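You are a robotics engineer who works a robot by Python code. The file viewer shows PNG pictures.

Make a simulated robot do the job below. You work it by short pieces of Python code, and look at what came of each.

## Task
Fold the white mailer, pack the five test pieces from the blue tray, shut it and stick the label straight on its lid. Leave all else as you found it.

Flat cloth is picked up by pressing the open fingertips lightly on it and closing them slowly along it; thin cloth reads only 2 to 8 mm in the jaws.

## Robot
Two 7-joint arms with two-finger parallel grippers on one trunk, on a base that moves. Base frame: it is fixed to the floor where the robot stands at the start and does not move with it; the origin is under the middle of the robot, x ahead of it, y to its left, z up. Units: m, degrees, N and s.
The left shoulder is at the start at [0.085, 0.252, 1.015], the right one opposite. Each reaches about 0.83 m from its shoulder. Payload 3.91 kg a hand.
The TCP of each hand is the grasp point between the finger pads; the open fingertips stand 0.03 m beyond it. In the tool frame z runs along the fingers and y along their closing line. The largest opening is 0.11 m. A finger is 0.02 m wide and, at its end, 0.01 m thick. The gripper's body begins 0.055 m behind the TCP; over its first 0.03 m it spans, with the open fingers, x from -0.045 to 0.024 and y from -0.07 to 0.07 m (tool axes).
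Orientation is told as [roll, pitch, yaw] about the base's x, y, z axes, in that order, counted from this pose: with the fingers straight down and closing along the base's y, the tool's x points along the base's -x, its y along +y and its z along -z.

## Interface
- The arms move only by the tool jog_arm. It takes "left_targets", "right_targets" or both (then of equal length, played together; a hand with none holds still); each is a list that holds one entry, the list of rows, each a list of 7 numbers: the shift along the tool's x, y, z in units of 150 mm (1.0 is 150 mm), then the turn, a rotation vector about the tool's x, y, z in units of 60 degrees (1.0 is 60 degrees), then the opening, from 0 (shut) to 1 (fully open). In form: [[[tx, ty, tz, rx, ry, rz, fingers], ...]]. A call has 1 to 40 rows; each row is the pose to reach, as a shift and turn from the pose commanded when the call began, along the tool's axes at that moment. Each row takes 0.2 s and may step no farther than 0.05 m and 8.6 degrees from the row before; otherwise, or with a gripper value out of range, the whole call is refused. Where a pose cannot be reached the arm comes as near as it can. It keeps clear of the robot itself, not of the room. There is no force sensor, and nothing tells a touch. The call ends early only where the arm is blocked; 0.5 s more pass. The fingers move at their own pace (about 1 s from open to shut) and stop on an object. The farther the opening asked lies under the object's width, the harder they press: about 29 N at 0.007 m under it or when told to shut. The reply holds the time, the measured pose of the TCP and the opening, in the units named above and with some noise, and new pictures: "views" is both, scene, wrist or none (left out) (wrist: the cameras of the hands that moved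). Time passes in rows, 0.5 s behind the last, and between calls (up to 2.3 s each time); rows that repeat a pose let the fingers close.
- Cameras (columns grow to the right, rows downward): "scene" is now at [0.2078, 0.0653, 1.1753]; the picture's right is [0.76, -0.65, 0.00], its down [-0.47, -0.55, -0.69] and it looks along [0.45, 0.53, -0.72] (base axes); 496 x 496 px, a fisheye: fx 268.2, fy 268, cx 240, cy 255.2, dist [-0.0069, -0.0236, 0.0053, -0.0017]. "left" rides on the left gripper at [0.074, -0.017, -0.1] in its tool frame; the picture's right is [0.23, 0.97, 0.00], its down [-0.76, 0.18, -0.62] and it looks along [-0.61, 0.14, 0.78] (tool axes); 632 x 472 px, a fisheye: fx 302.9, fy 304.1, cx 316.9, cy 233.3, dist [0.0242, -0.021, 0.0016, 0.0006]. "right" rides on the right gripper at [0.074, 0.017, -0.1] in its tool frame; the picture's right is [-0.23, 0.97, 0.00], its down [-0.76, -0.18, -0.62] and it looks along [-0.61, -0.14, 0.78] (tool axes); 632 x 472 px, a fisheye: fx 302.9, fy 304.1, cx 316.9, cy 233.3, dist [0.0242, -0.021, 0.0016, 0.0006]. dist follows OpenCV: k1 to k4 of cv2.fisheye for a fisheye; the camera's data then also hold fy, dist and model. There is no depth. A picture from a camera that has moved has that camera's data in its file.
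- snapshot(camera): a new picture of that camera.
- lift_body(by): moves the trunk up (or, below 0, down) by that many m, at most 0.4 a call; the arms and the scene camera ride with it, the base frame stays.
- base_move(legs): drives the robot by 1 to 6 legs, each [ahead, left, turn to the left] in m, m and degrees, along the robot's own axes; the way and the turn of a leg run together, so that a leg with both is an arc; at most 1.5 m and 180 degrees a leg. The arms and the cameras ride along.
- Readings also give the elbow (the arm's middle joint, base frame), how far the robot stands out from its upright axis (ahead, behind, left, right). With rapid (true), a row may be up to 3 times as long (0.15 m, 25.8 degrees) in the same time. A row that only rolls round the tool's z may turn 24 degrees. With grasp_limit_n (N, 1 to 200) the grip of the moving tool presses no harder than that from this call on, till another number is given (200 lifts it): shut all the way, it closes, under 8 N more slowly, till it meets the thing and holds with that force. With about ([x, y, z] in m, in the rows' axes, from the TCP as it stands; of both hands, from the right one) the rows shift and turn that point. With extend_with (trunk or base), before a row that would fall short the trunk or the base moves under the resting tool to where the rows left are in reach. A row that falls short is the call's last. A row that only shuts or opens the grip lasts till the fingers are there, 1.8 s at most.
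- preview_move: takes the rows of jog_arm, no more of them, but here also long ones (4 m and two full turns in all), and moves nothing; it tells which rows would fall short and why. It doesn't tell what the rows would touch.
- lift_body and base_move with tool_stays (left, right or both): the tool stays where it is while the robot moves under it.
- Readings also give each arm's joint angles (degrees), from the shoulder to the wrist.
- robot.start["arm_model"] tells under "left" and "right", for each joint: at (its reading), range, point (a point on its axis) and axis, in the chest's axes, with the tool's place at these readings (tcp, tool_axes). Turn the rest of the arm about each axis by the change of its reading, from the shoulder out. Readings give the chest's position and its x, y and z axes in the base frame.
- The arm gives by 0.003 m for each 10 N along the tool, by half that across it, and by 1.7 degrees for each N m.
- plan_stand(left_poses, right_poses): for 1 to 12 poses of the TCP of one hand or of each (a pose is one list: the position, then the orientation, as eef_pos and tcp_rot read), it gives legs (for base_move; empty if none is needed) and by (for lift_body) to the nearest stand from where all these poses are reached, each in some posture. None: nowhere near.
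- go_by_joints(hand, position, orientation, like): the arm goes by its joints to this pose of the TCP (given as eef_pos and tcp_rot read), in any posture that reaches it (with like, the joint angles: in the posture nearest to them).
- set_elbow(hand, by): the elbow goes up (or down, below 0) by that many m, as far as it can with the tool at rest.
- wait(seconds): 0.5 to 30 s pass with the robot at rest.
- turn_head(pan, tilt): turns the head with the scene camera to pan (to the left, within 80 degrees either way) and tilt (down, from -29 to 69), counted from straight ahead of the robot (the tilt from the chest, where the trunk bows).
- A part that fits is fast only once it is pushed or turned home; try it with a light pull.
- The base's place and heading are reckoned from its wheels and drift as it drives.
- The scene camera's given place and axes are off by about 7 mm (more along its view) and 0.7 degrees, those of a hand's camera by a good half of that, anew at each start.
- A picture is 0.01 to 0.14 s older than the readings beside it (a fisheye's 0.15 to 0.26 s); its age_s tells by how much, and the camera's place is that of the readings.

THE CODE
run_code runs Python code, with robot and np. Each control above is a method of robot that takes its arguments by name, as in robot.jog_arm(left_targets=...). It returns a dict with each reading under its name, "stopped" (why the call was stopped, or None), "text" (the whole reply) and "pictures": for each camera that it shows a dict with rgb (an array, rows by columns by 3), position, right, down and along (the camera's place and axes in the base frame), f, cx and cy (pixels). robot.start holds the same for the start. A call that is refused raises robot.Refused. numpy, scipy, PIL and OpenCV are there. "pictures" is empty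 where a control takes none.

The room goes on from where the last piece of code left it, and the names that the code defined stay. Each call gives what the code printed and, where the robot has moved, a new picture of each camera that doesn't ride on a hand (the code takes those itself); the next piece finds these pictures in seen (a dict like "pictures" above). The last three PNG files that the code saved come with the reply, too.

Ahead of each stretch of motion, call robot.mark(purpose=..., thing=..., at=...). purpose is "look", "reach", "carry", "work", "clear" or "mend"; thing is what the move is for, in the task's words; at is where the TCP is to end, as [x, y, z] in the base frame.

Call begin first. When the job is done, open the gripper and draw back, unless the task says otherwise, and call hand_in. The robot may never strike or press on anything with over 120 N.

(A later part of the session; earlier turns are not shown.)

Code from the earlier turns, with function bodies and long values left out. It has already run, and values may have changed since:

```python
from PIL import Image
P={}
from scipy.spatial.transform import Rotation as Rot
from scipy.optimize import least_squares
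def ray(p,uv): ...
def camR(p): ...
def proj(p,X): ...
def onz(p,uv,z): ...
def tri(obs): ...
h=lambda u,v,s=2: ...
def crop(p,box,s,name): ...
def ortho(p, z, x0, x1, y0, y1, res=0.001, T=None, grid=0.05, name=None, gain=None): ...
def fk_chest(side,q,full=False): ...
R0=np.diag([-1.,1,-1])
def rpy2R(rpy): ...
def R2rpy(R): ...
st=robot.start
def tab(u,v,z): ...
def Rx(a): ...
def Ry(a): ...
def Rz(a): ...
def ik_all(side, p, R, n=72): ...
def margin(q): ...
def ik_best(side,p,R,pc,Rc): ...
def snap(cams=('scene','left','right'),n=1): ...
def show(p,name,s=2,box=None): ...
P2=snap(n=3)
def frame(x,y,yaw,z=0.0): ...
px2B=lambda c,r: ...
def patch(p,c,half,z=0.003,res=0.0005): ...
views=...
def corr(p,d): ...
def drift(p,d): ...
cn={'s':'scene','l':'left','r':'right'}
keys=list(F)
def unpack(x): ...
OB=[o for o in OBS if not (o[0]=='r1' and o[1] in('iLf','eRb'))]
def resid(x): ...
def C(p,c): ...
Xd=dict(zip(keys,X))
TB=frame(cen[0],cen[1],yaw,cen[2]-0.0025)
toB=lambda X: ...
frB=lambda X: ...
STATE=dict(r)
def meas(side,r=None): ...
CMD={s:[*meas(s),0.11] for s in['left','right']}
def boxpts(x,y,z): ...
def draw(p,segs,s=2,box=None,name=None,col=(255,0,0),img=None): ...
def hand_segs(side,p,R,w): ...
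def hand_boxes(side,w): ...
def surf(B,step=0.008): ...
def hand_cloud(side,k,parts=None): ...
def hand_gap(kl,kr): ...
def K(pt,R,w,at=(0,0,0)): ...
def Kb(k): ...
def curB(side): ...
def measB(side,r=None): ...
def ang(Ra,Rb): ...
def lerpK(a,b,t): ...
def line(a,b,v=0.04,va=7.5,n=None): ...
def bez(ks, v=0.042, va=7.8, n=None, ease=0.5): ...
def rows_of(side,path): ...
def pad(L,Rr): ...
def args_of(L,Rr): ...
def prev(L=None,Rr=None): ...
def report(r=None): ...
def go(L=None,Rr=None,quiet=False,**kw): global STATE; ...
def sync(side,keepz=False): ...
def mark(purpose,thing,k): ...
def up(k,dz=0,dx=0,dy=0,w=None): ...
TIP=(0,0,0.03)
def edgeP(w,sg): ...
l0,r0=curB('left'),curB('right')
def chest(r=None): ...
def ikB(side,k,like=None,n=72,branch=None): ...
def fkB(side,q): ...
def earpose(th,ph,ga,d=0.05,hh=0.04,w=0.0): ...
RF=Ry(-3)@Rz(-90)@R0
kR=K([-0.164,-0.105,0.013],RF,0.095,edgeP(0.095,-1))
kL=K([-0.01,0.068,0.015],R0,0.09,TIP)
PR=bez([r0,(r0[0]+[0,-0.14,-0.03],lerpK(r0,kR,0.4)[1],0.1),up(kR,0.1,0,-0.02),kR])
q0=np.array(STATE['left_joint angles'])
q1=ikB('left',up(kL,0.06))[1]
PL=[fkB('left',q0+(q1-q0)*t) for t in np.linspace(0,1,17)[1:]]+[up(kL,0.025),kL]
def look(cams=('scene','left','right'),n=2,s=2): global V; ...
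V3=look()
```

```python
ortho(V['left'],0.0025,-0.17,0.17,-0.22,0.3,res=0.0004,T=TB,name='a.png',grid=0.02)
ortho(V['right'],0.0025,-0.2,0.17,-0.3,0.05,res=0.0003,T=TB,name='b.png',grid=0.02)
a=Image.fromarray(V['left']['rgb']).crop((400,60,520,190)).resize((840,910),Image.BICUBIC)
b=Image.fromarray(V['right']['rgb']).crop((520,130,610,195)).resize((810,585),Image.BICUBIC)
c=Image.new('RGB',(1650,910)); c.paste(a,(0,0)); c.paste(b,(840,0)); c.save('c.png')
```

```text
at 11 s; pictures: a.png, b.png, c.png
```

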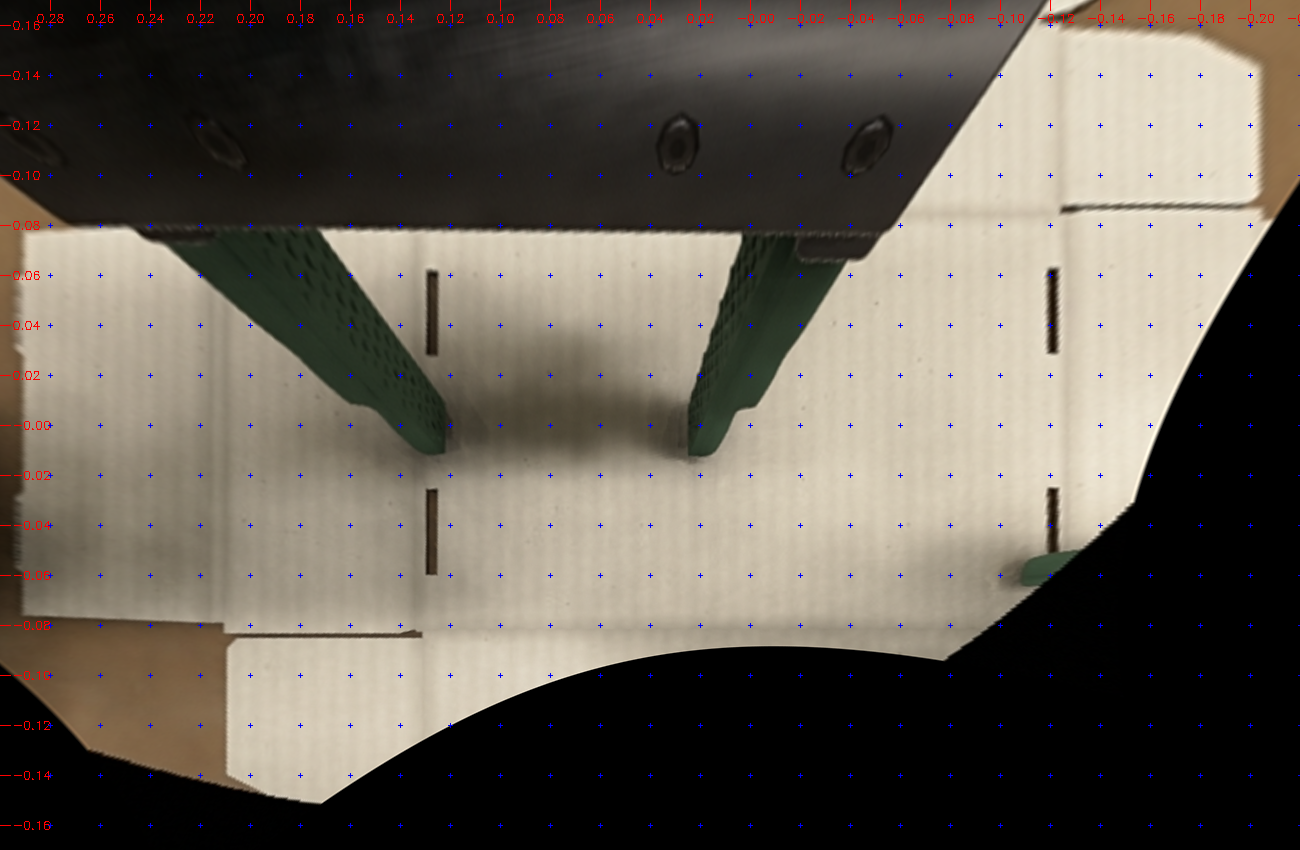

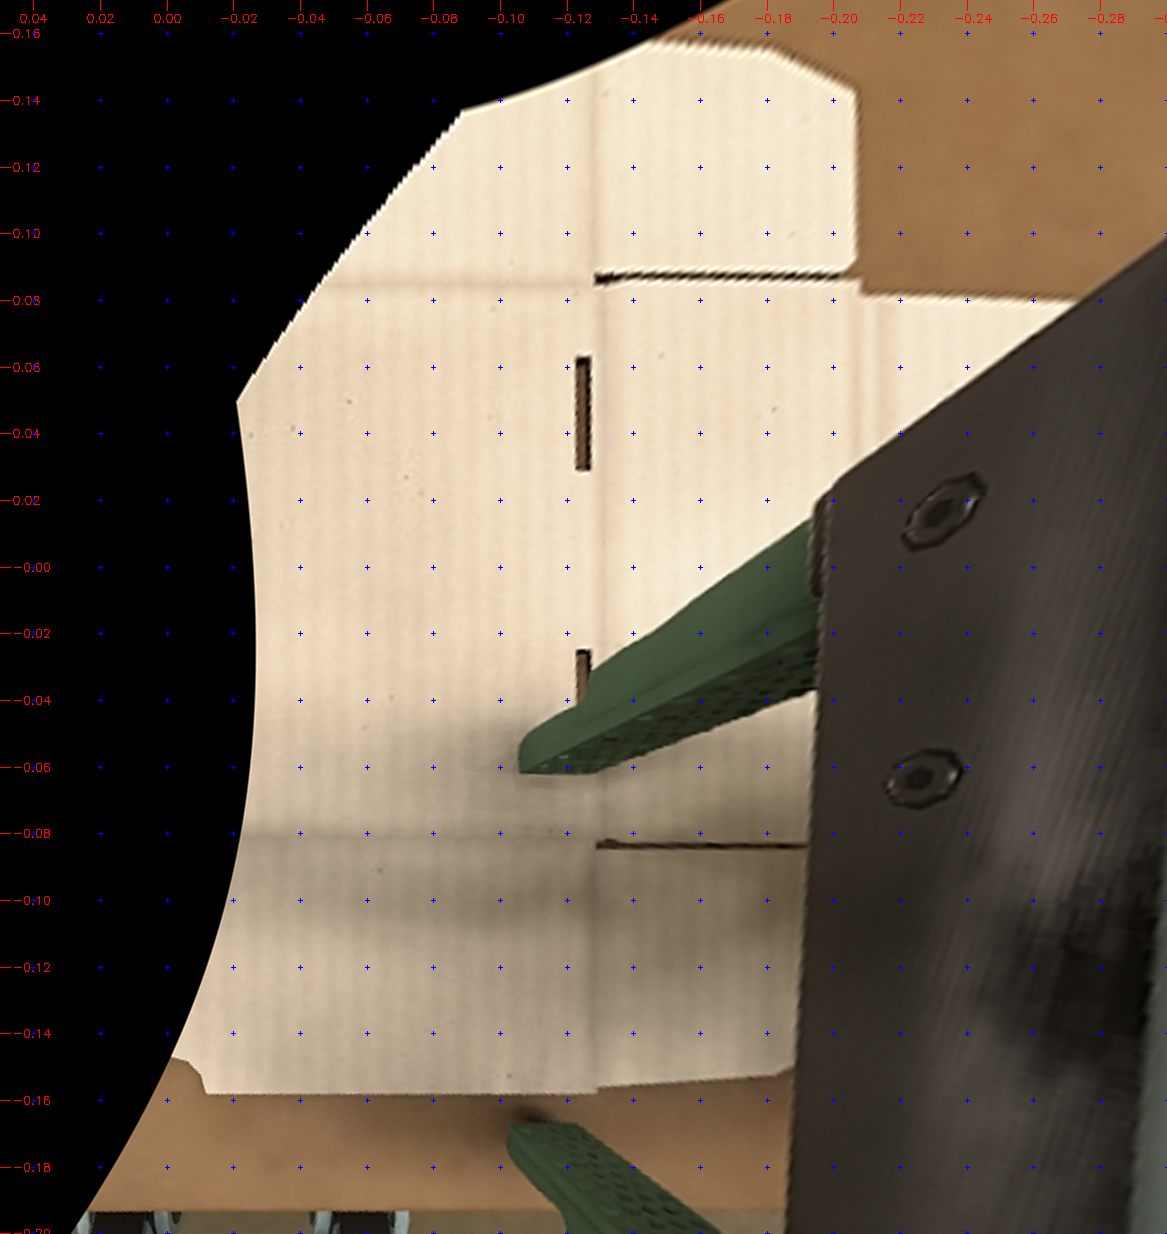

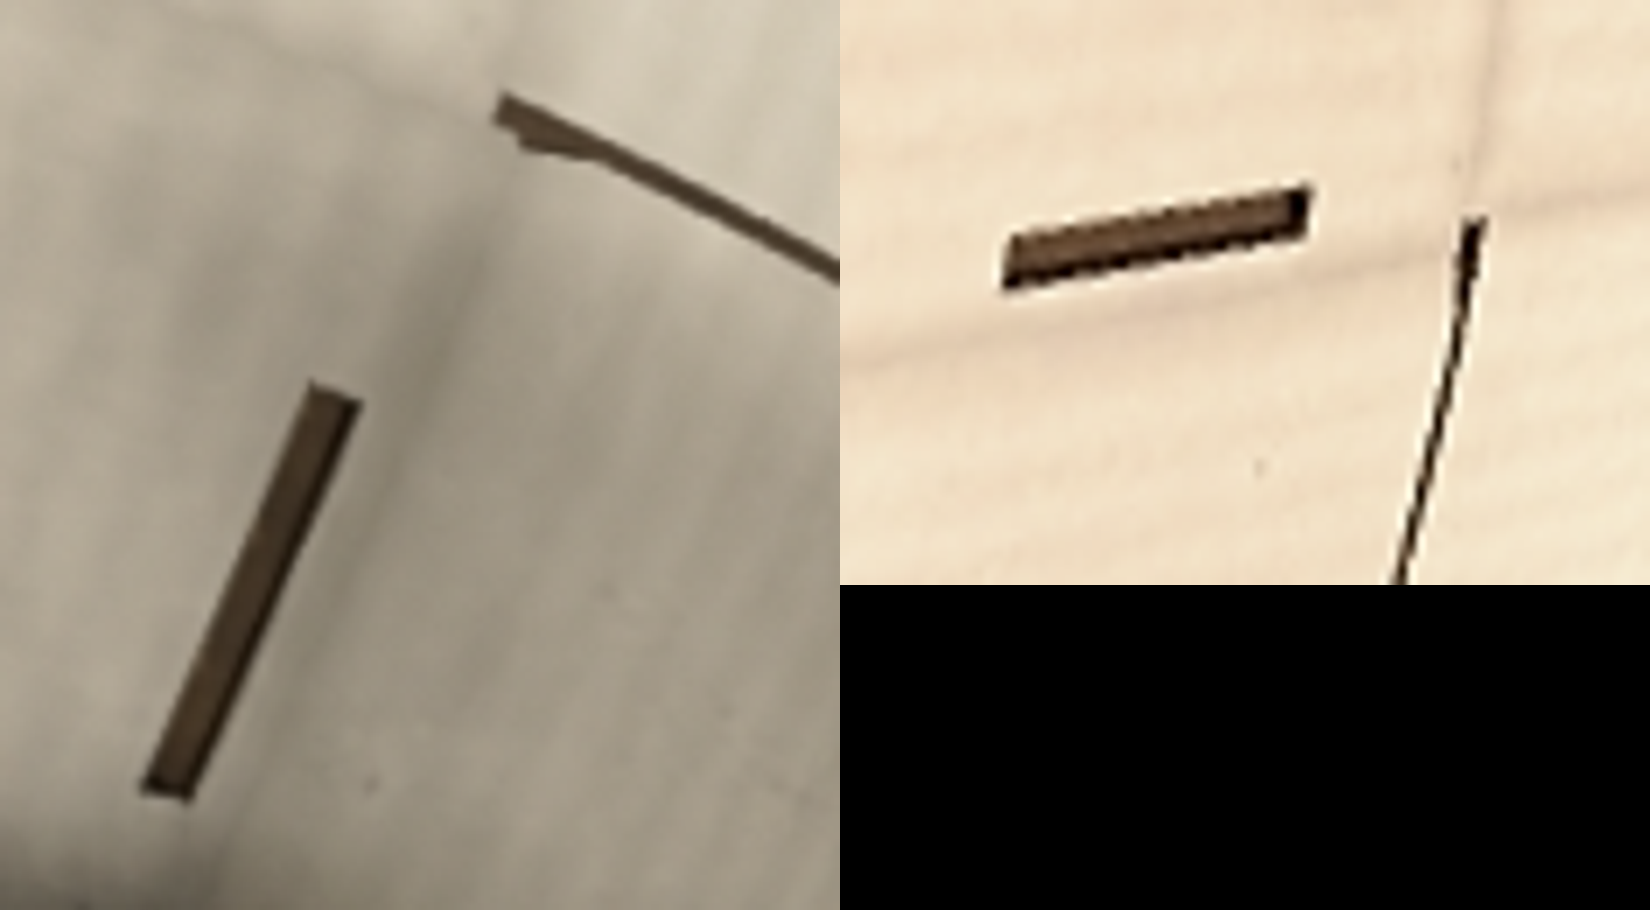

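```python
MOUNT={}
for s in['left','right']:
    acc=[]
    for pic,rd in[(P[s],st)]:
        p,R=meas(s,rd); print(s,R.T@(pic['position']-p),(R.T@camR(pic)).T.round(4).tolist())
    p,R=meas(s); pic=V3['raw'][s]; print(s,R.T@(pic['position']-p),(R.T@camR(pic)).T.round(4).tolist())
a=Image.fromarray(P2['left']['rgb']).crop((180,135,230,200)).resize((600,780),Image.BICUBIC)
b=Image.fromarray(P2['left']['rgb']).crop((395,185,445,250)).resize((600,780),Image.BICUBIC)
c=Image.new('RGB',(1200,780)); c.paste(a,(0,0)); c.paste(b,(600,0)); c.save('a.png')
a=Image.fromarray(P2['right']['rgb']).crop((190,180,240,245)).resize((600,780),Image.BICUBIC)
b=Image.fromarray(P2['right']['rgb']).crop((410,135,460,200)).resize((600,780),Image.BICUBIC)
c=Image.new('RGB',(1200,780)); c.paste(a,(0,0)); c.paste(b,(600,0)); c.save('b.png')
```

```text
left [ 0.0739 -0.0172 -0.102 ] [[0.2277, 0.9737, -0.0015], [-0.7612, 0.1771, -0.6239], [-0.6072, 0.1432, 0.7815]]
left [ 0.0737 -0.0193 -0.1028] [[0.2269, 0.9739, -0.002], [-0.7598, 0.1758, -0.626], [-0.6093, 0.1436, 0.7798]]
right [ 0.0733  0.0155 -0.099 ] [[-0.2297, 0.9733, -0.0001], [-0.7613, -0.1797, -0.623], [-0.6064, -0.143, 0.7822]]
right [ 0.0725  0.0174 -0.101 ] [[-0.2279, 0.9737, 0.0003], [-0.7615, -0.1781, -0.6233], [-0.6068, -0.1423, 0.782]]
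at 11 s; pictures: a.png, b.png
```

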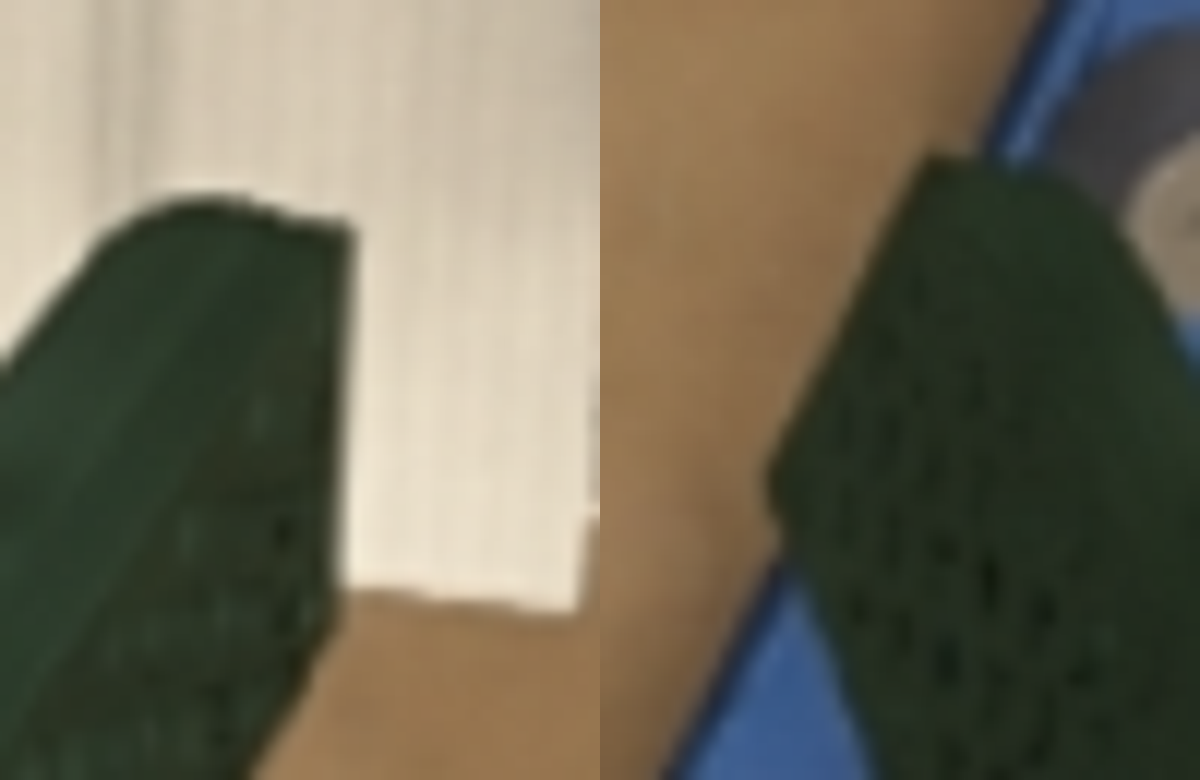

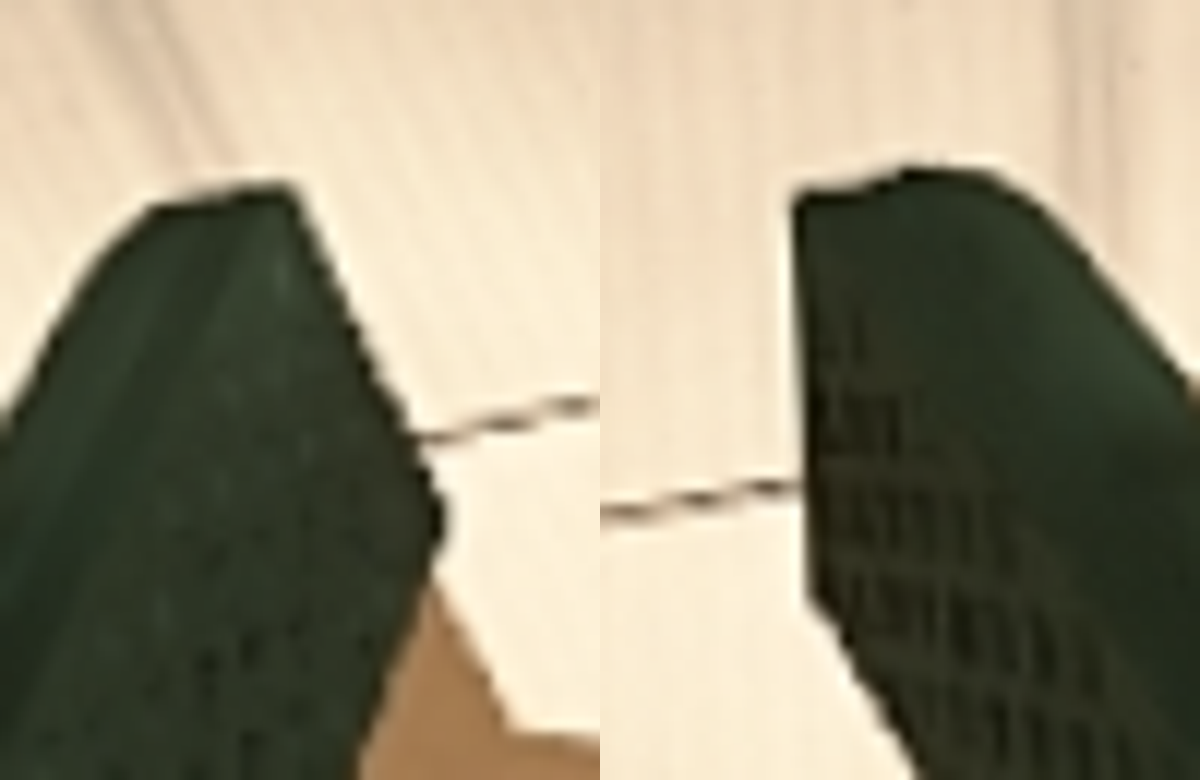

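```python
def mountR(s):
    sg=-1 if s=='left' else 1
    M=np.array([[-0.2285*sg,0.9735,0],[-0.7613,-0.1787*sg,-0.6232],[-0.6067,-0.1424*sg,0.782]]).T
    U,S_,Vt=np.linalg.svd(M); return U@Vt,np.array([0.074,0.017*sg,-0.1])
def tcp_cam(s,pic):
    M,t=mountR(s); R=camR(pic)@M.T; p=pic['position']-R@t; return (toB(p),TB[:3,:3].T@R,0)
for s in['left','right']:
    a=tcp_cam(s,V3['raw'][s]); b=fkB(s,STATE[s+'_joint angles']); c=measB(s); d=curB(s)
    print(s,'cam',a[0],'fk',b[0],'read',c[0],'cmd',d[0],ang(a[1],b[1]),ang(a[1],c[1]))
    pc,Rc=chest(st); p,R=fk_chest(s,st[s+'_joint angles']); print('   start cam',tcp_cam(s,P[s])[0],'fk',toB(Rc@p+pc),'read',toB(st[s+'_eef_pos']))
# new observations
def o2px(p,c,r,x1,y1,res,z=0.0025): return proj(p,frB([x1-r*res,y1-c*res,z]))[0]
views['l3']=V3['raw']['left']; views['r3']=V3['raw']['right']
def centroid(p,c,hx=0.022,hy=0.006,res=0.0002):
    img=ortho(p,0.0025,c[0]-hx,c[0]+hx,c[1]-hy,c[1]+hy,res=res,T=TB,grid=0)[:,:,2].astype(float)
    bg=np.percentile(img,80); lo=np.percentile(img,8); m=np.clip((bg-img)/(bg-lo)*2.0-0.5,0,1)
    rr,cc=np.indices(m.shape); return np.array([c[0]+hx-(m*rr).sum()/m.sum()*res,c[1]+hy-(m*cc).sum()/m.sum()*res])
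new=[]
for vn,cam,lst in[('l3','left',[('sLb',(0.045,0.127)),('sLf',(-0.0425,0.127)),('sRb',(0.046,-0.121))]),('r3','right',[('sRb',(0.046,-0.125))])]:
    for k,c in lst:
        c=centroid(V3[cam],c); print(vn,k,c); new.append((vn,k,proj(V3[cam],frB([*c,0.0025]))[0]))
for k,(c,r_) in {'iLf':(23,615),'eLf':(227,774),'kLf':(422,635),'eRb':(1261,64),'kRb':(1061,210)}.items(): new.append(('l3',k,o2px(V3['left'],c,r_,0.17,0.3,0.0004)))
for k,(c,r_) in {'eRb':(857,92),'kRb':(595,279),'kRf':(596,845)}.items(): new.append(('r3',k,o2px(V3['right'],c,r_,0.17,0.05,0.0003)))
FO={'left':[((0.009,-0.055,0.03),h(180*12+354,135*12+226,12)),((-0.009,-0.055,0.03),h(180*12+336,135*12+625,12)),((0.009,0.055,0.03),h(395*12+326,185*12+152,12)),((-0.009,0.055,0.03),h(395*12+163,185*12+485,12))],
    'right':[((0.009,-0.055,0.03),h(190*12+293,180*12+182,12)),((-0.009,-0.055,0.03),h(190*12+448,180*12+520,12)),((0.009,0.055,0.03),h(410*12+192,135*12+194,12)),((-0.009,0.055,0.03),h(410*12+208,135*12+595,12))]}
vns=list(views); OB2=OB+new; NV=len(vns)
def unpack(x):
    return {c:x[6*i:6*i+6] for i,c in enumerate(['scene','left','right'])},x[18:21],x[21:21+6*NV].reshape(NV,6),x[21+6*NV:].reshape(-1,3)
def toolcam(s,d):
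    M,t=mountR(s); q=dict(P[s]); q['position']=t; q['right'],q['down'],q['along']=M.T; return corr(q,d)
def resid(x):
    cal,dr,pv,X=unpack(x); r=[]
    for i,vn in enumerate(vns):
        p=corr(views[vn],cal[cn[vn[0]]]+pv[i]); p=drift(p,dr) if vn[1] in'01' else p
        o=[a for a in OB2 if a[0]==vn]
        sg=np.array([0.35 if vn[1]!='3' else (0.4 if a[1][0]=='s' else 2.0) for a in o])[:,None]
        r+=list(((proj(p,X[[keys.index(a[1]) for a in o]])-np.array([a[2] for a in o]))/sg).ravel())
    for s in FO: r+=list(((proj(toolcam(s,cal[s]),[a[0] for a in FO[s]])-np.array([a[1] for a in FO[s]]))/0.8).ravel())
    r+=list(cal['scene']/np.array([.005,.005,.008,.009,.009,.009]))
    for c in['left','right']: r+=list(cal[c]/np.array([.003,.003,.004,.005,.005,.005]))
    r+=list(dr/np.array([.01,.01,.02])); r+=list((pv/np.array([.0007]*3+[.0015]*3)).ravel())
    fl=[keys.index(k) for k in['sLb','sLf','sRb','sRf','kLf','kRf','kLb','kRb']]
    r+=list((X[fl,2]-X[fl,2].mean())/0.0003)
    return np.array(r)
x0=np.concatenate([np.zeros(21+6*NV),np.array([Xd[k] for k in keys]).ravel()])
sol=least_squares(resid,x0,loss='soft_l1',x_scale=0.001)
cal,dr,pv,X=unpack(sol.x); sd=np.sqrt(np.diag(np.linalg.inv(sol.jac.T@sol.jac)))
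print(cal,np.sqrt(np.mean(sol.fun**2))); print(pv[-2:])
for s in FO: print(proj(toolcam(s,cal[s]),[a[0] for a in FO[s]])-np.array([a[1] for a in FO[s]]))
for k,x,s_ in list(zip(keys,toB(X),sd[21+6*NV:].reshape(-1,3)))[:12]: print(k,x,s_)
```

```text
left cam [-0.0087  0.0692  0.0452] fk [-0.0079  0.0708  0.0429] read [-0.0092  0.0714  0.0421] cmd [-0.01   0.068  0.045] 0.24677438924041192 0.24841766148396174
   start cam [-0.2268  0.1038  0.2496] fk [-0.2273  0.1047  0.2478] read [-0.2269  0.104   0.2475]
right cam [-0.1172 -0.1059  0.0473] fk [-0.1175 -0.1038  0.0467] read [-0.1175 -0.1044  0.0463] cmd [-0.1181 -0.105   0.0454] 0.14174710406605173 0.03779216456891771
   start cam [-0.305  -0.2716  0.1945] fk [-0.3052 -0.2704  0.1956] read [-0.3051 -0.2699  0.1955]
l3 sLb [0.041  0.1273]
l3 sLf [-0.0422  0.1276]
l3 sRb [ 0.046  -0.1209]
r3 sRb [ 0.0461 -0.1249]
{'scene': array([ 0.0011,  0.0081, -0.0098, -0.0016, -0.0019, -0.0168]), 'left': array([-0.0008, -0.0005, -0.0011, -0.0015,  0.0049,  0.003 ]), 'right': array([-0.0011,  0.0015, -0.0022,  0.0014,  0.0018, -0.0002])} 0.6669759597529914
[[-0.0013 -0.0006 -0.0003  0.0001 -0.0004  0.001 ]
 [-0.0001 -0.0002 -0.      0.0001  0.     -0.0002]]
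[[-0.1389  0.8386]
 [-0.0735 -0.678 ]
 [ 0.0737  0.7531]
 [ 0.5659 -0.3638]]
[[ 0.0108  0.7058]
 [-0.0575 -0.757 ]
 [-0.236   0.8839]
 [-0.1675 -1.016 ]]
sLb [0.0415 0.123  0.0061] [0.001  0.0007 0.001 ]
sLf [-0.0444  0.1227  0.006 ] [0.0008 0.0007 0.001 ]
sRb [ 0.0423 -0.1218  0.0062] [0.0011 0.0008 0.001 ]
sRf [-0.0444 -0.1215  0.0061] [0.001  0.0008 0.001 ]
notch [-0.1513  0.0005  0.007 ] [0.0007 0.0007 0.001 ]
iLb [0.0738 0.2847 0.0069] [0.0012 0.001  0.0014]
iLf [-0.0778  0.2842  0.0064] [0.0009 0.0008 0.0012]
iRb [ 0.0744 -0.2831  0.0067] [0.0016 0.0011 0.0016]
iRf [-0.0761 -0.2841  0.0065] [0.0012 0.001  0.0013]
eLf [-0.1404  0.203   0.0065] [0.0008 0.0007 0.0011]
eRf [-0.14   -0.2028  0.007 ] [0.001  0.0009 0.0012]
eRb [ 0.137  -0.2021  0.0069] [0.0016 0.001  0.0015]
at 11 s; pictures: none, as the robot has not moved
```

```python
OB2=[o for o in OB2 if not(o[0]=='l3' and o[1]=='sLb')]
sol=least_squares(resid,sol.x,loss='soft_l1',x_scale=0.001)
cal,dr,pv,X=unpack(sol.x); CAL={c:cal[c].copy() for c in cal}; Xd=dict(zip(keys,X))
cen=np.mean([Xd[k] for k in['sLb','sLf','sRb','sRf']],0)
dv=(Xd['iLb']+Xd['iLf']-Xd['iRb']-Xd['iRf']); yaw=np.degrees(np.arctan2(dv[1],dv[0]))-90
TB=frame(cen[0],cen[1],yaw,cen[2]-0.002); TB0=TB.copy(); print(cen,yaw)
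for k in keys: print(k,toB(Xd[k]),end='; ')
def truth(s):
    return tcp_cam(s,robot.snapshot(camera=s)['pictures'][s])
def sync(s):
    k=Kb(truth(s)); CMD[s][0]=k[0]; CMD[s][1]=k[1]
sync('left'); sync('right')
def rep2(sides=('left','right')):
    for s in sides:
        a=truth(s); c=curB(s)
        print(s,'true',a[0],'true-cmd mm',np.round((a[0]-c[0])*1000,1),'rot',np.round(np.degrees(Rot.from_matrix(a[1]@c[1].T).as_rotvec()),2),'w',STATE[s+'_width'])
cr3=C(V3['raw']['right'],'right')
print('\nfront edge',toB(onz(cr3,[h(512,445),h(430,240),h(365,70)],TB[2,3]+0.002)))
kLh=K([-0.01,0.066,0.002-0.006],R0,0.09,TIP)
kR1=K([-0.161,-0.105,-0.002],RF,0.095,edgeP(0.095,-1))
mark("work","white mailer's front wall",kR1)
r=go(line(curB('left'),kLh,n=3),line(curB('right'),kR1,n=3)); rep2()
for s in['left','right']:
    k=truth(s); w=STATE[s+'_width']; print(s,[k[0]+k[1]@np.array(edgeP(w,sg)) for sg in(1,-1)])
```

```text
[0.5542 0.3847 0.8002] 20.639731142820978
sLb [0.0434 0.1221 0.002 ]; sLf [-0.0433  0.1223  0.002 ]; sRb [ 0.0432 -0.1224  0.002 ]; sRf [-0.0434 -0.122   0.002 ]; notch [-0.1501  0.0002  0.0028]; iLb [0.0756 0.2839 0.0027]; iLf [-0.076   0.2837  0.0021]; iRb [ 0.0751 -0.2838  0.0027]; iRf [-0.0755 -0.2845  0.0026]; eLf [-0.1388  0.2026  0.0022]; eRf [-0.1392 -0.2031  0.003 ]; eRb [ 0.1379 -0.2029  0.0029]; kLf [-0.0833  0.1267  0.002 ]; kRf [-0.084  -0.1264  0.0019]; kLb [0.0828 0.1254 0.0019]; kRb [ 0.0831 -0.1264  0.002 ]; mLf [-0.0825  0.2031  0.0022]; mRf [-0.0835 -0.2039  0.0021]; lL [0.1583 0.1259 0.0022]; lR [ 0.1585 -0.1259  0.0011]; dL [0.2256 0.1836 0.0017]; dR [ 0.2247 -0.1844  0.0025]; 
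front edge [[-0.1567 -0.1248  0.002 ]
 [-0.156  -0.0606  0.002 ]
 [-0.1567 -0.0152  0.002 ]]
TEXT: ["left joints allow a turn about the tool's z of: [250.0, -110.0]", "right joints allow a turn about the tool's z of: [180.0, -190.0]"]
t 11.9
left B pos [-0.0083  0.0674  0.0346] err mm [1.7 1.4 8.6] rot err [-0.1 -0.2  0.2] w 0.0905 q [87.2, 23.5, -77.4, 101.2, 64.5, -95.3, 74.3] elbow [-0.12  0.36  0.21]
right B pos [-0.1157 -0.1037  0.035 ] err mm [-0.6  1.3  4.6] rot err [-0.1  0.7  0.1] w 0.0943 q [101.8, 32.1, -101.6, 126.0, -112.8, 82.3, 6.2] elbow [-0.12 -0.4   0.28]
left true [-0.0082  0.0675  0.0362] true-cmd mm [ 1.8  1.5 10.2] rot [-0.06 -0.32  0.09] w 0.0905
right true [-0.1165 -0.1051  0.0335] true-cmd mm [-1.3 -0.1  3.1] rot [-0.06  0.72  0.11] w 0.0943
left [array([-0.0081,  0.1127,  0.0062]), array([-0.008 ,  0.0222,  0.0063])]
right [array([-0.0681, -0.105 ,  0.0054]), array([-0.1624, -0.1052,  0.0017])]
at 12 s; pictures: scene
```

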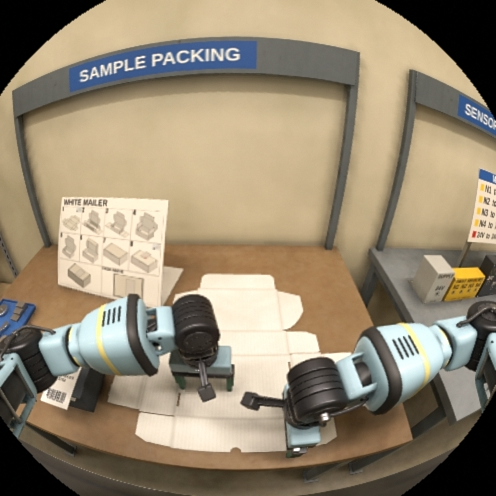

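```python
DZ={'left':0.0042,'right':0.0014}
def truth(s):
    k=tcp_cam(s,robot.snapshot(camera=s)['pictures'][s]); return (k[0]-[0,0,DZ[s]],k[1],STATE[s+'_width'])
for s in DZ: CMD[s][0]=CMD[s][0]-[0,0,DZ[s]]
def go(L=None,Rr=None,quiet=False,**kw):
    global STATE
    L,Rr=pad(L,Rr)
    r=robot.jog_arm(**args_of(L,Rr),**kw); STATE=dict(r)
    for s,P_ in(('left',L),('right',Rr)):
        if P_: CMD[s]=list(Kb(P_[-1]))
    if r['stopped']: print('STOPPED',r['stopped']); print(r['text'])
    extra=[l for l in r['text'].split('\n') if not any(l.startswith(x) for x in('t:','left_','right_','trunk','robot x','stands','chest','head','left joints allow','right joints allow'))]
    if extra and not r['stopped']: print('TEXT:',extra)
    if not quiet:
        print('t',r['t'],'q L',r['left_joint angles'],'R',r['right_joint angles']); rep2()
    return r
XF=-0.0815; LF=0.075
def frontA(th,pre,drop=0,w=0.095,tilt=3):
    t=np.radians(th)
    return K([XF-LF*np.cos(t)+pre,-0.105,LF*np.sin(t)-drop],Ry(-tilt)@Rz(-90)@R0,w,edgeP(w,-1))
PR=[frontA(0,-0.004,0.0002),frontA(0,0.001,0.0002),frontA(0,0.005,0.0002),frontA(3,0.005,0.0003)]+[frontA(t,0.005,d) for t,d in[(9,0.0003),(17,0.0005),(25,0.001),(33,0.002),(40,0.003)]]
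PL=[up(curB('left'),0.002)]
mark("work","white mailer's front wall",PR[-1])
r=go(PL,PR); V4=look()
```

```text
t 14.1 q L [87.2, 23.5, -77.4, 101.5, 64.4, -95.3, 74.7] R [106.4, 32.6, -96.9, 124.6, -105.9, 84.8, 2.6]
left true [-0.0073  0.0652  0.0318] true-cmd mm [ 2.7 -0.8  8. ] rot [ 0.02 -0.47  0.31] w 0.0904
right true [-0.0904 -0.1036  0.0765] true-cmd mm [-2.3  1.4 -1.2] rot [0.17 0.12 0.33] w 0.0947
at 14 s; pictures: scene, scene.png, left.png, right.png
```

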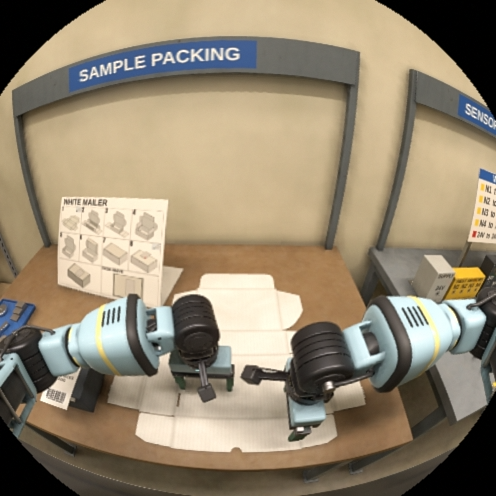

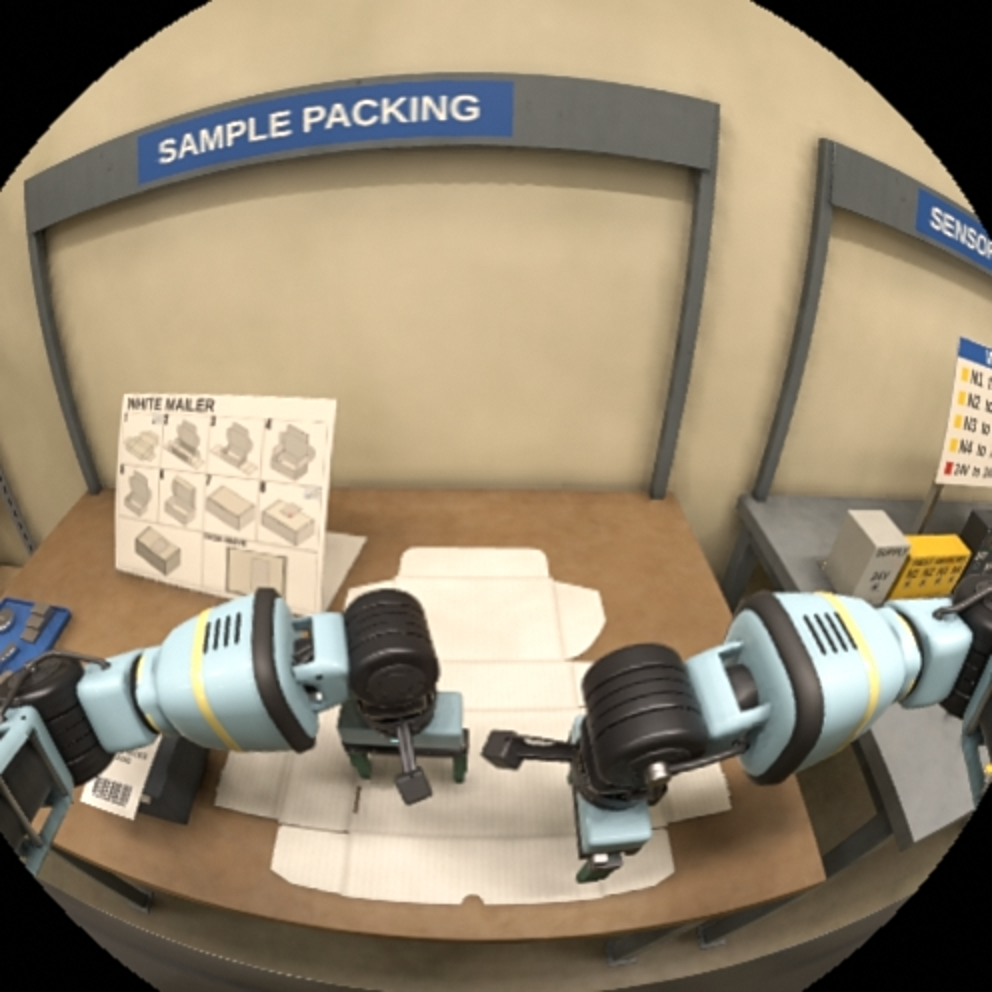

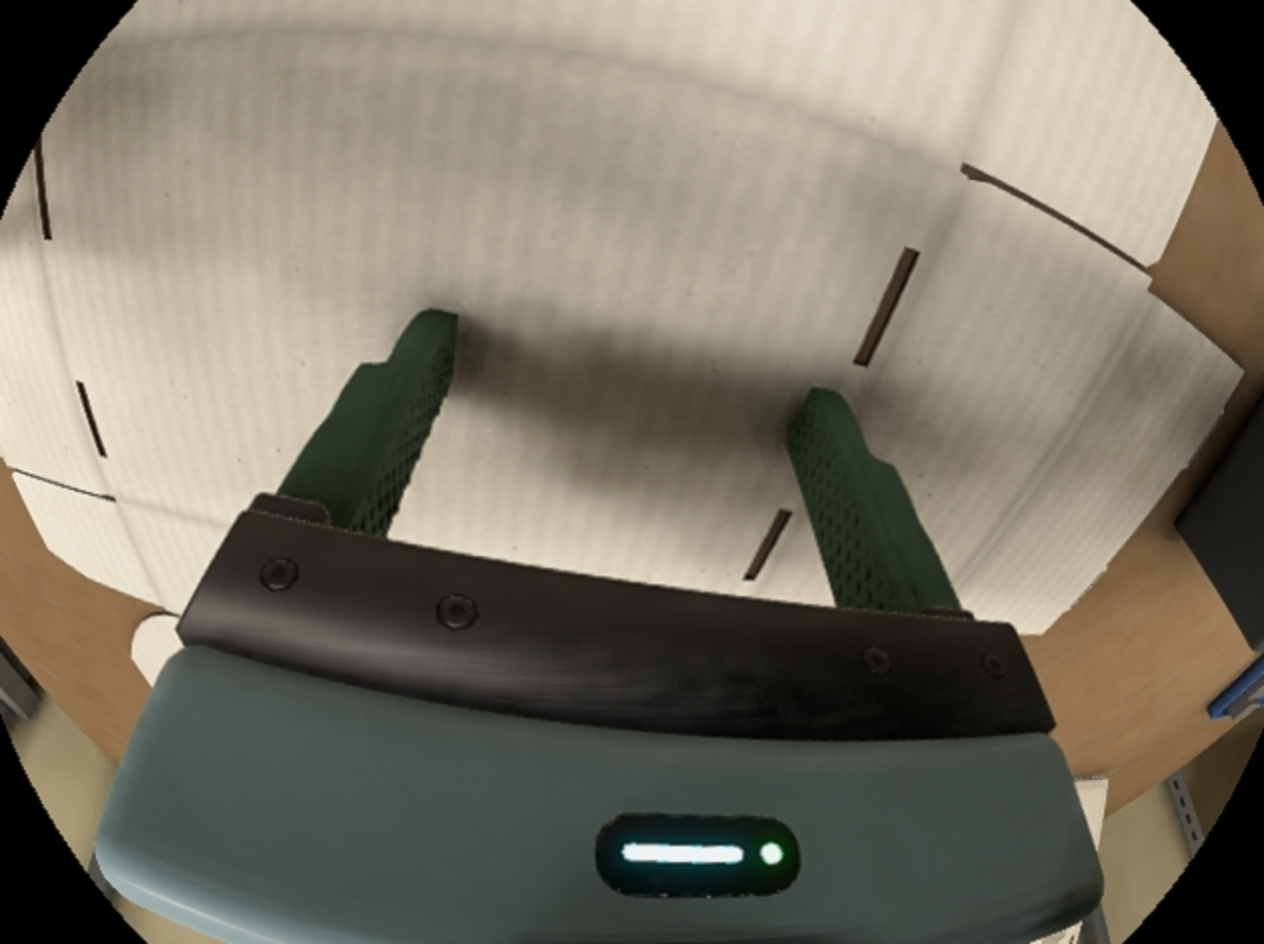

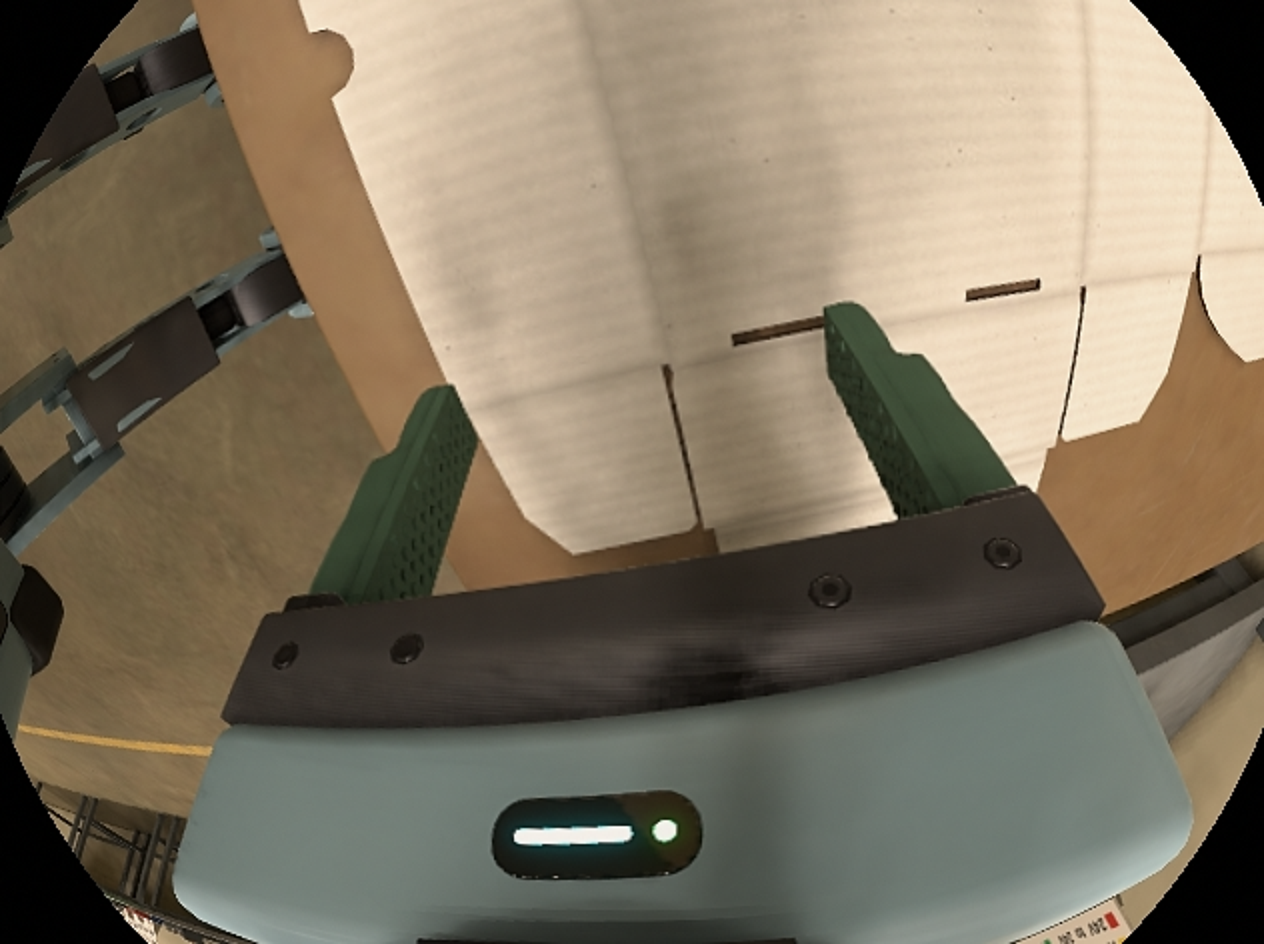

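```python
def ZT(c): return 0.002+ {'left':0.0,'right':0.0,'scene':0}[c]
a=ortho(C(V3['raw']['right'],'right'),0.002,-0.18,0.1,-0.22,0.02,res=0.0003,T=TB,grid=0.02)
b=ortho(V4['right'],0.002,-0.18,0.1,-0.22,0.02,res=0.0003,T=TB,grid=0.02)
Image.fromarray(np.hstack([a,b])).save('a.png')
a=ortho(C(V3['raw']['left'],'left'),0.002,-0.16,0.1,-0.14,0.22,res=0.00045,T=TB,grid=0.02)
b=ortho(V4['left'],0.002,-0.16,0.1,-0.14,0.22,res=0.00045,T=TB,grid=0.02)
Image.fromarray(np.hstack([a,b])).save('b.png')
show(V4['right'],'c.png',6,(180,130,360,290))
```

```text
at 14 s; pictures: a.png, b.png, c.png
```

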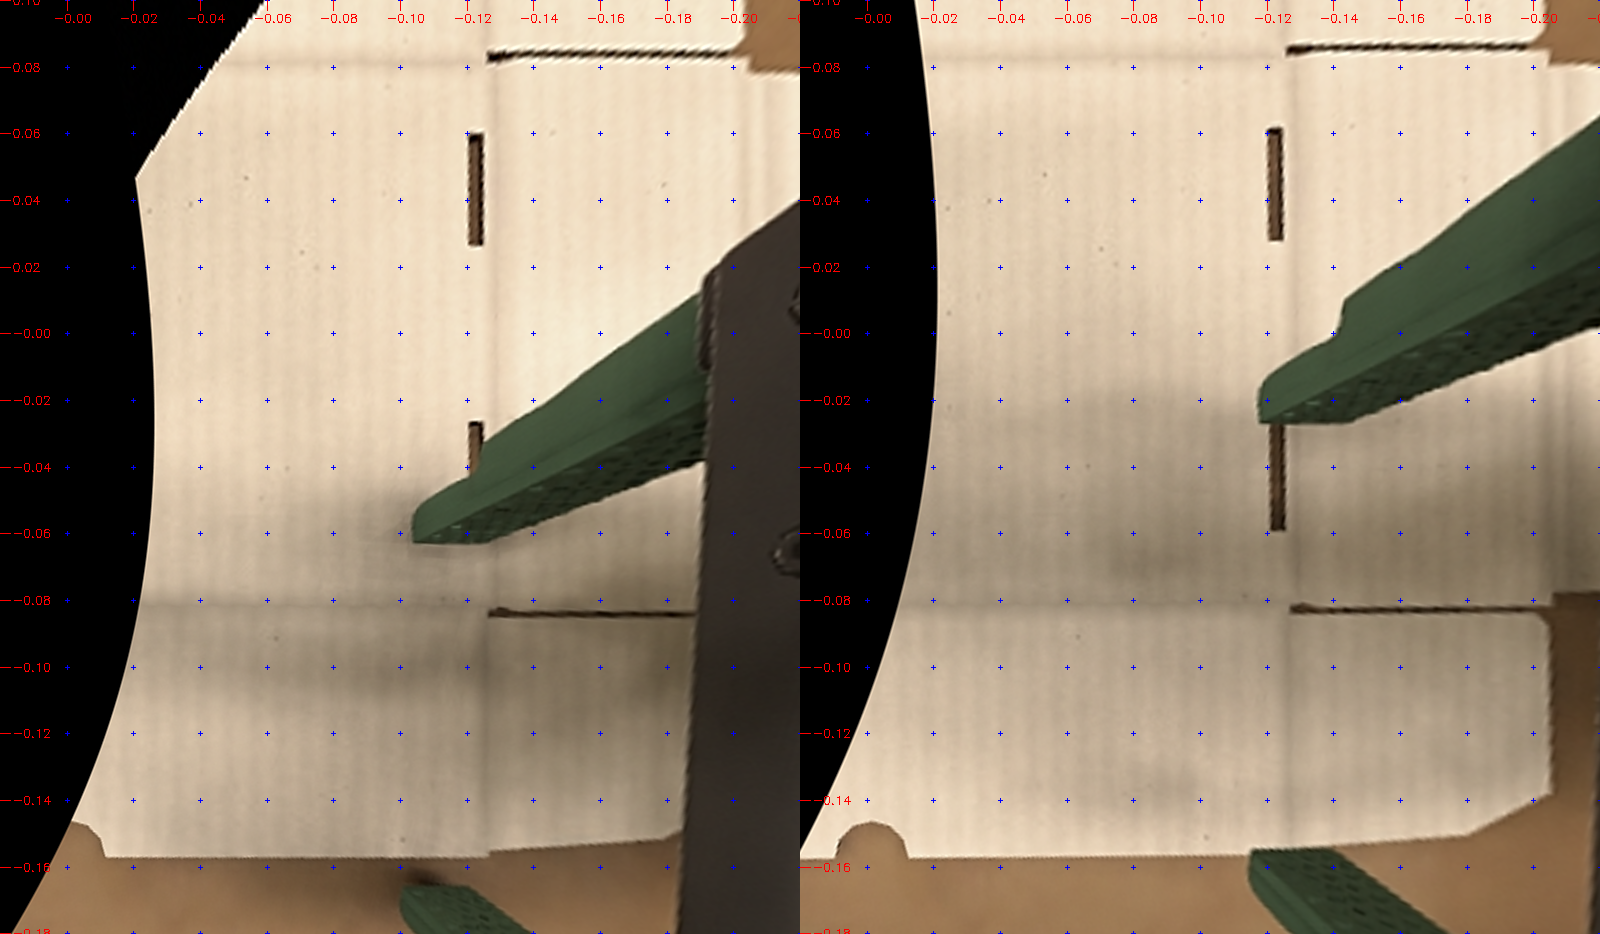

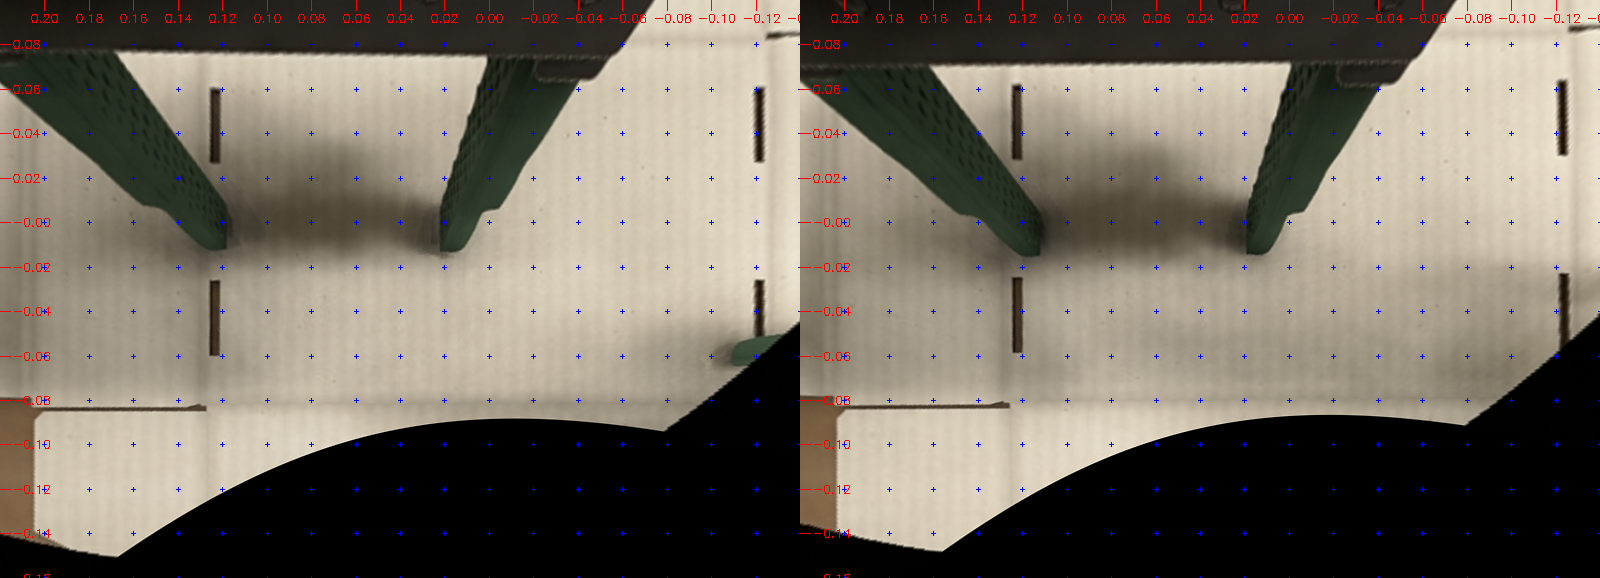

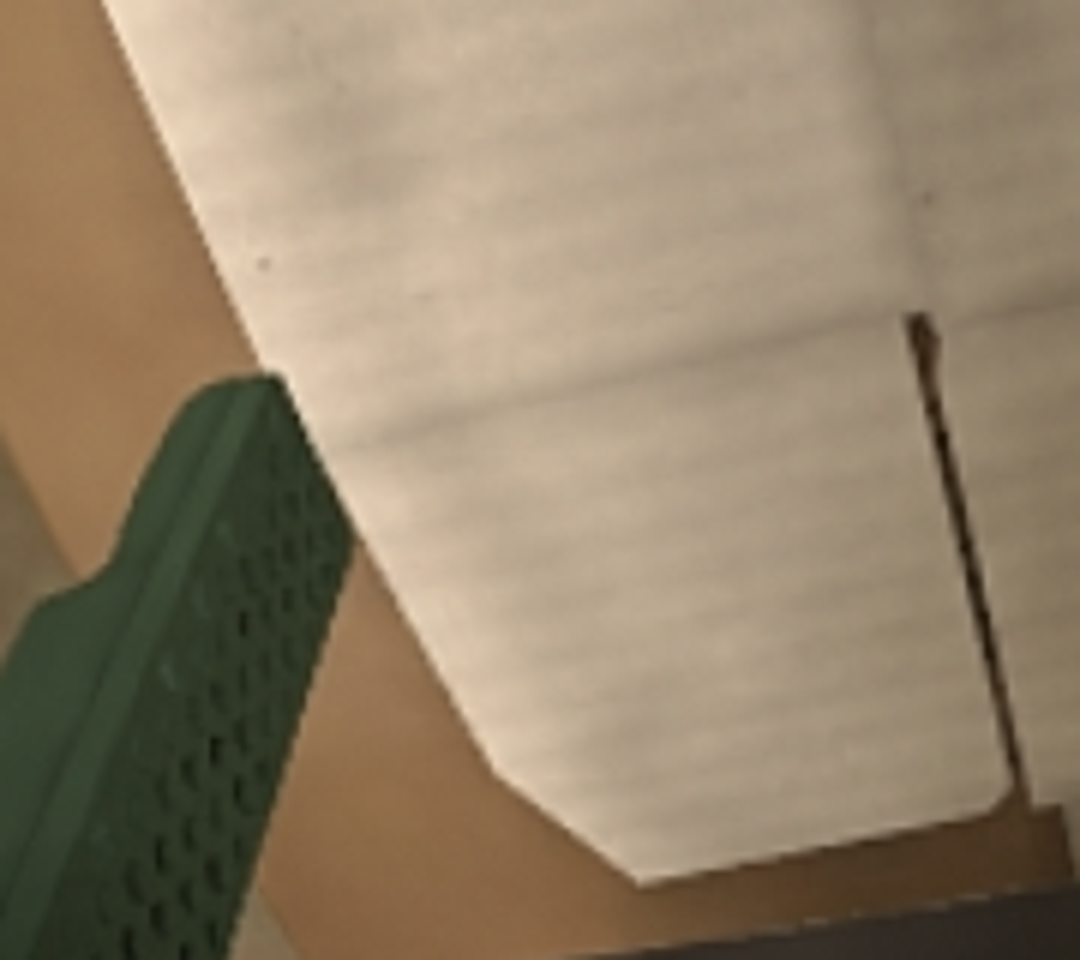

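```python
XF=-0.0805
PR=[frontA(28,-0.012,0.002),frontA(12,-0.008,0.002),frontA(0,-0.004,-0.002),frontA(0,-0.002,0.0003),frontA(0,0.004,0.0003),frontA(0,0.009,0.0003)]
mark("mend","white mailer's front wall",PR[-1])
r=go(None,PR); V5=look(('left','right'))
k=truth('right'); print(k[0]+k[1]@np.array(edgeP(k[2],-1)))
show(V5['right'],'right.png',6,(180,130,360,290))
```

```text
t 15.8 q L [87.3, 23.6, -77.3, 101.5, 64.4, -95.4, 74.7] R [102.4, 32.1, -101.2, 124.3, -111.4, 81.8, 4.0]
left true [-0.0074  0.0653  0.0319] true-cmd mm [ 2.6 -0.7  8.1] rot [ 0.02 -0.59  0.32] w 0.0904
right true [-0.1085 -0.1046  0.0325] true-cmd mm [-7.8  0.4  0.4] rot [-0.07  1.17  0.5 ] w 0.0966
[-0.1558 -0.105   0.001 ]
at 16 s; pictures: scene, left.png, right.png
```

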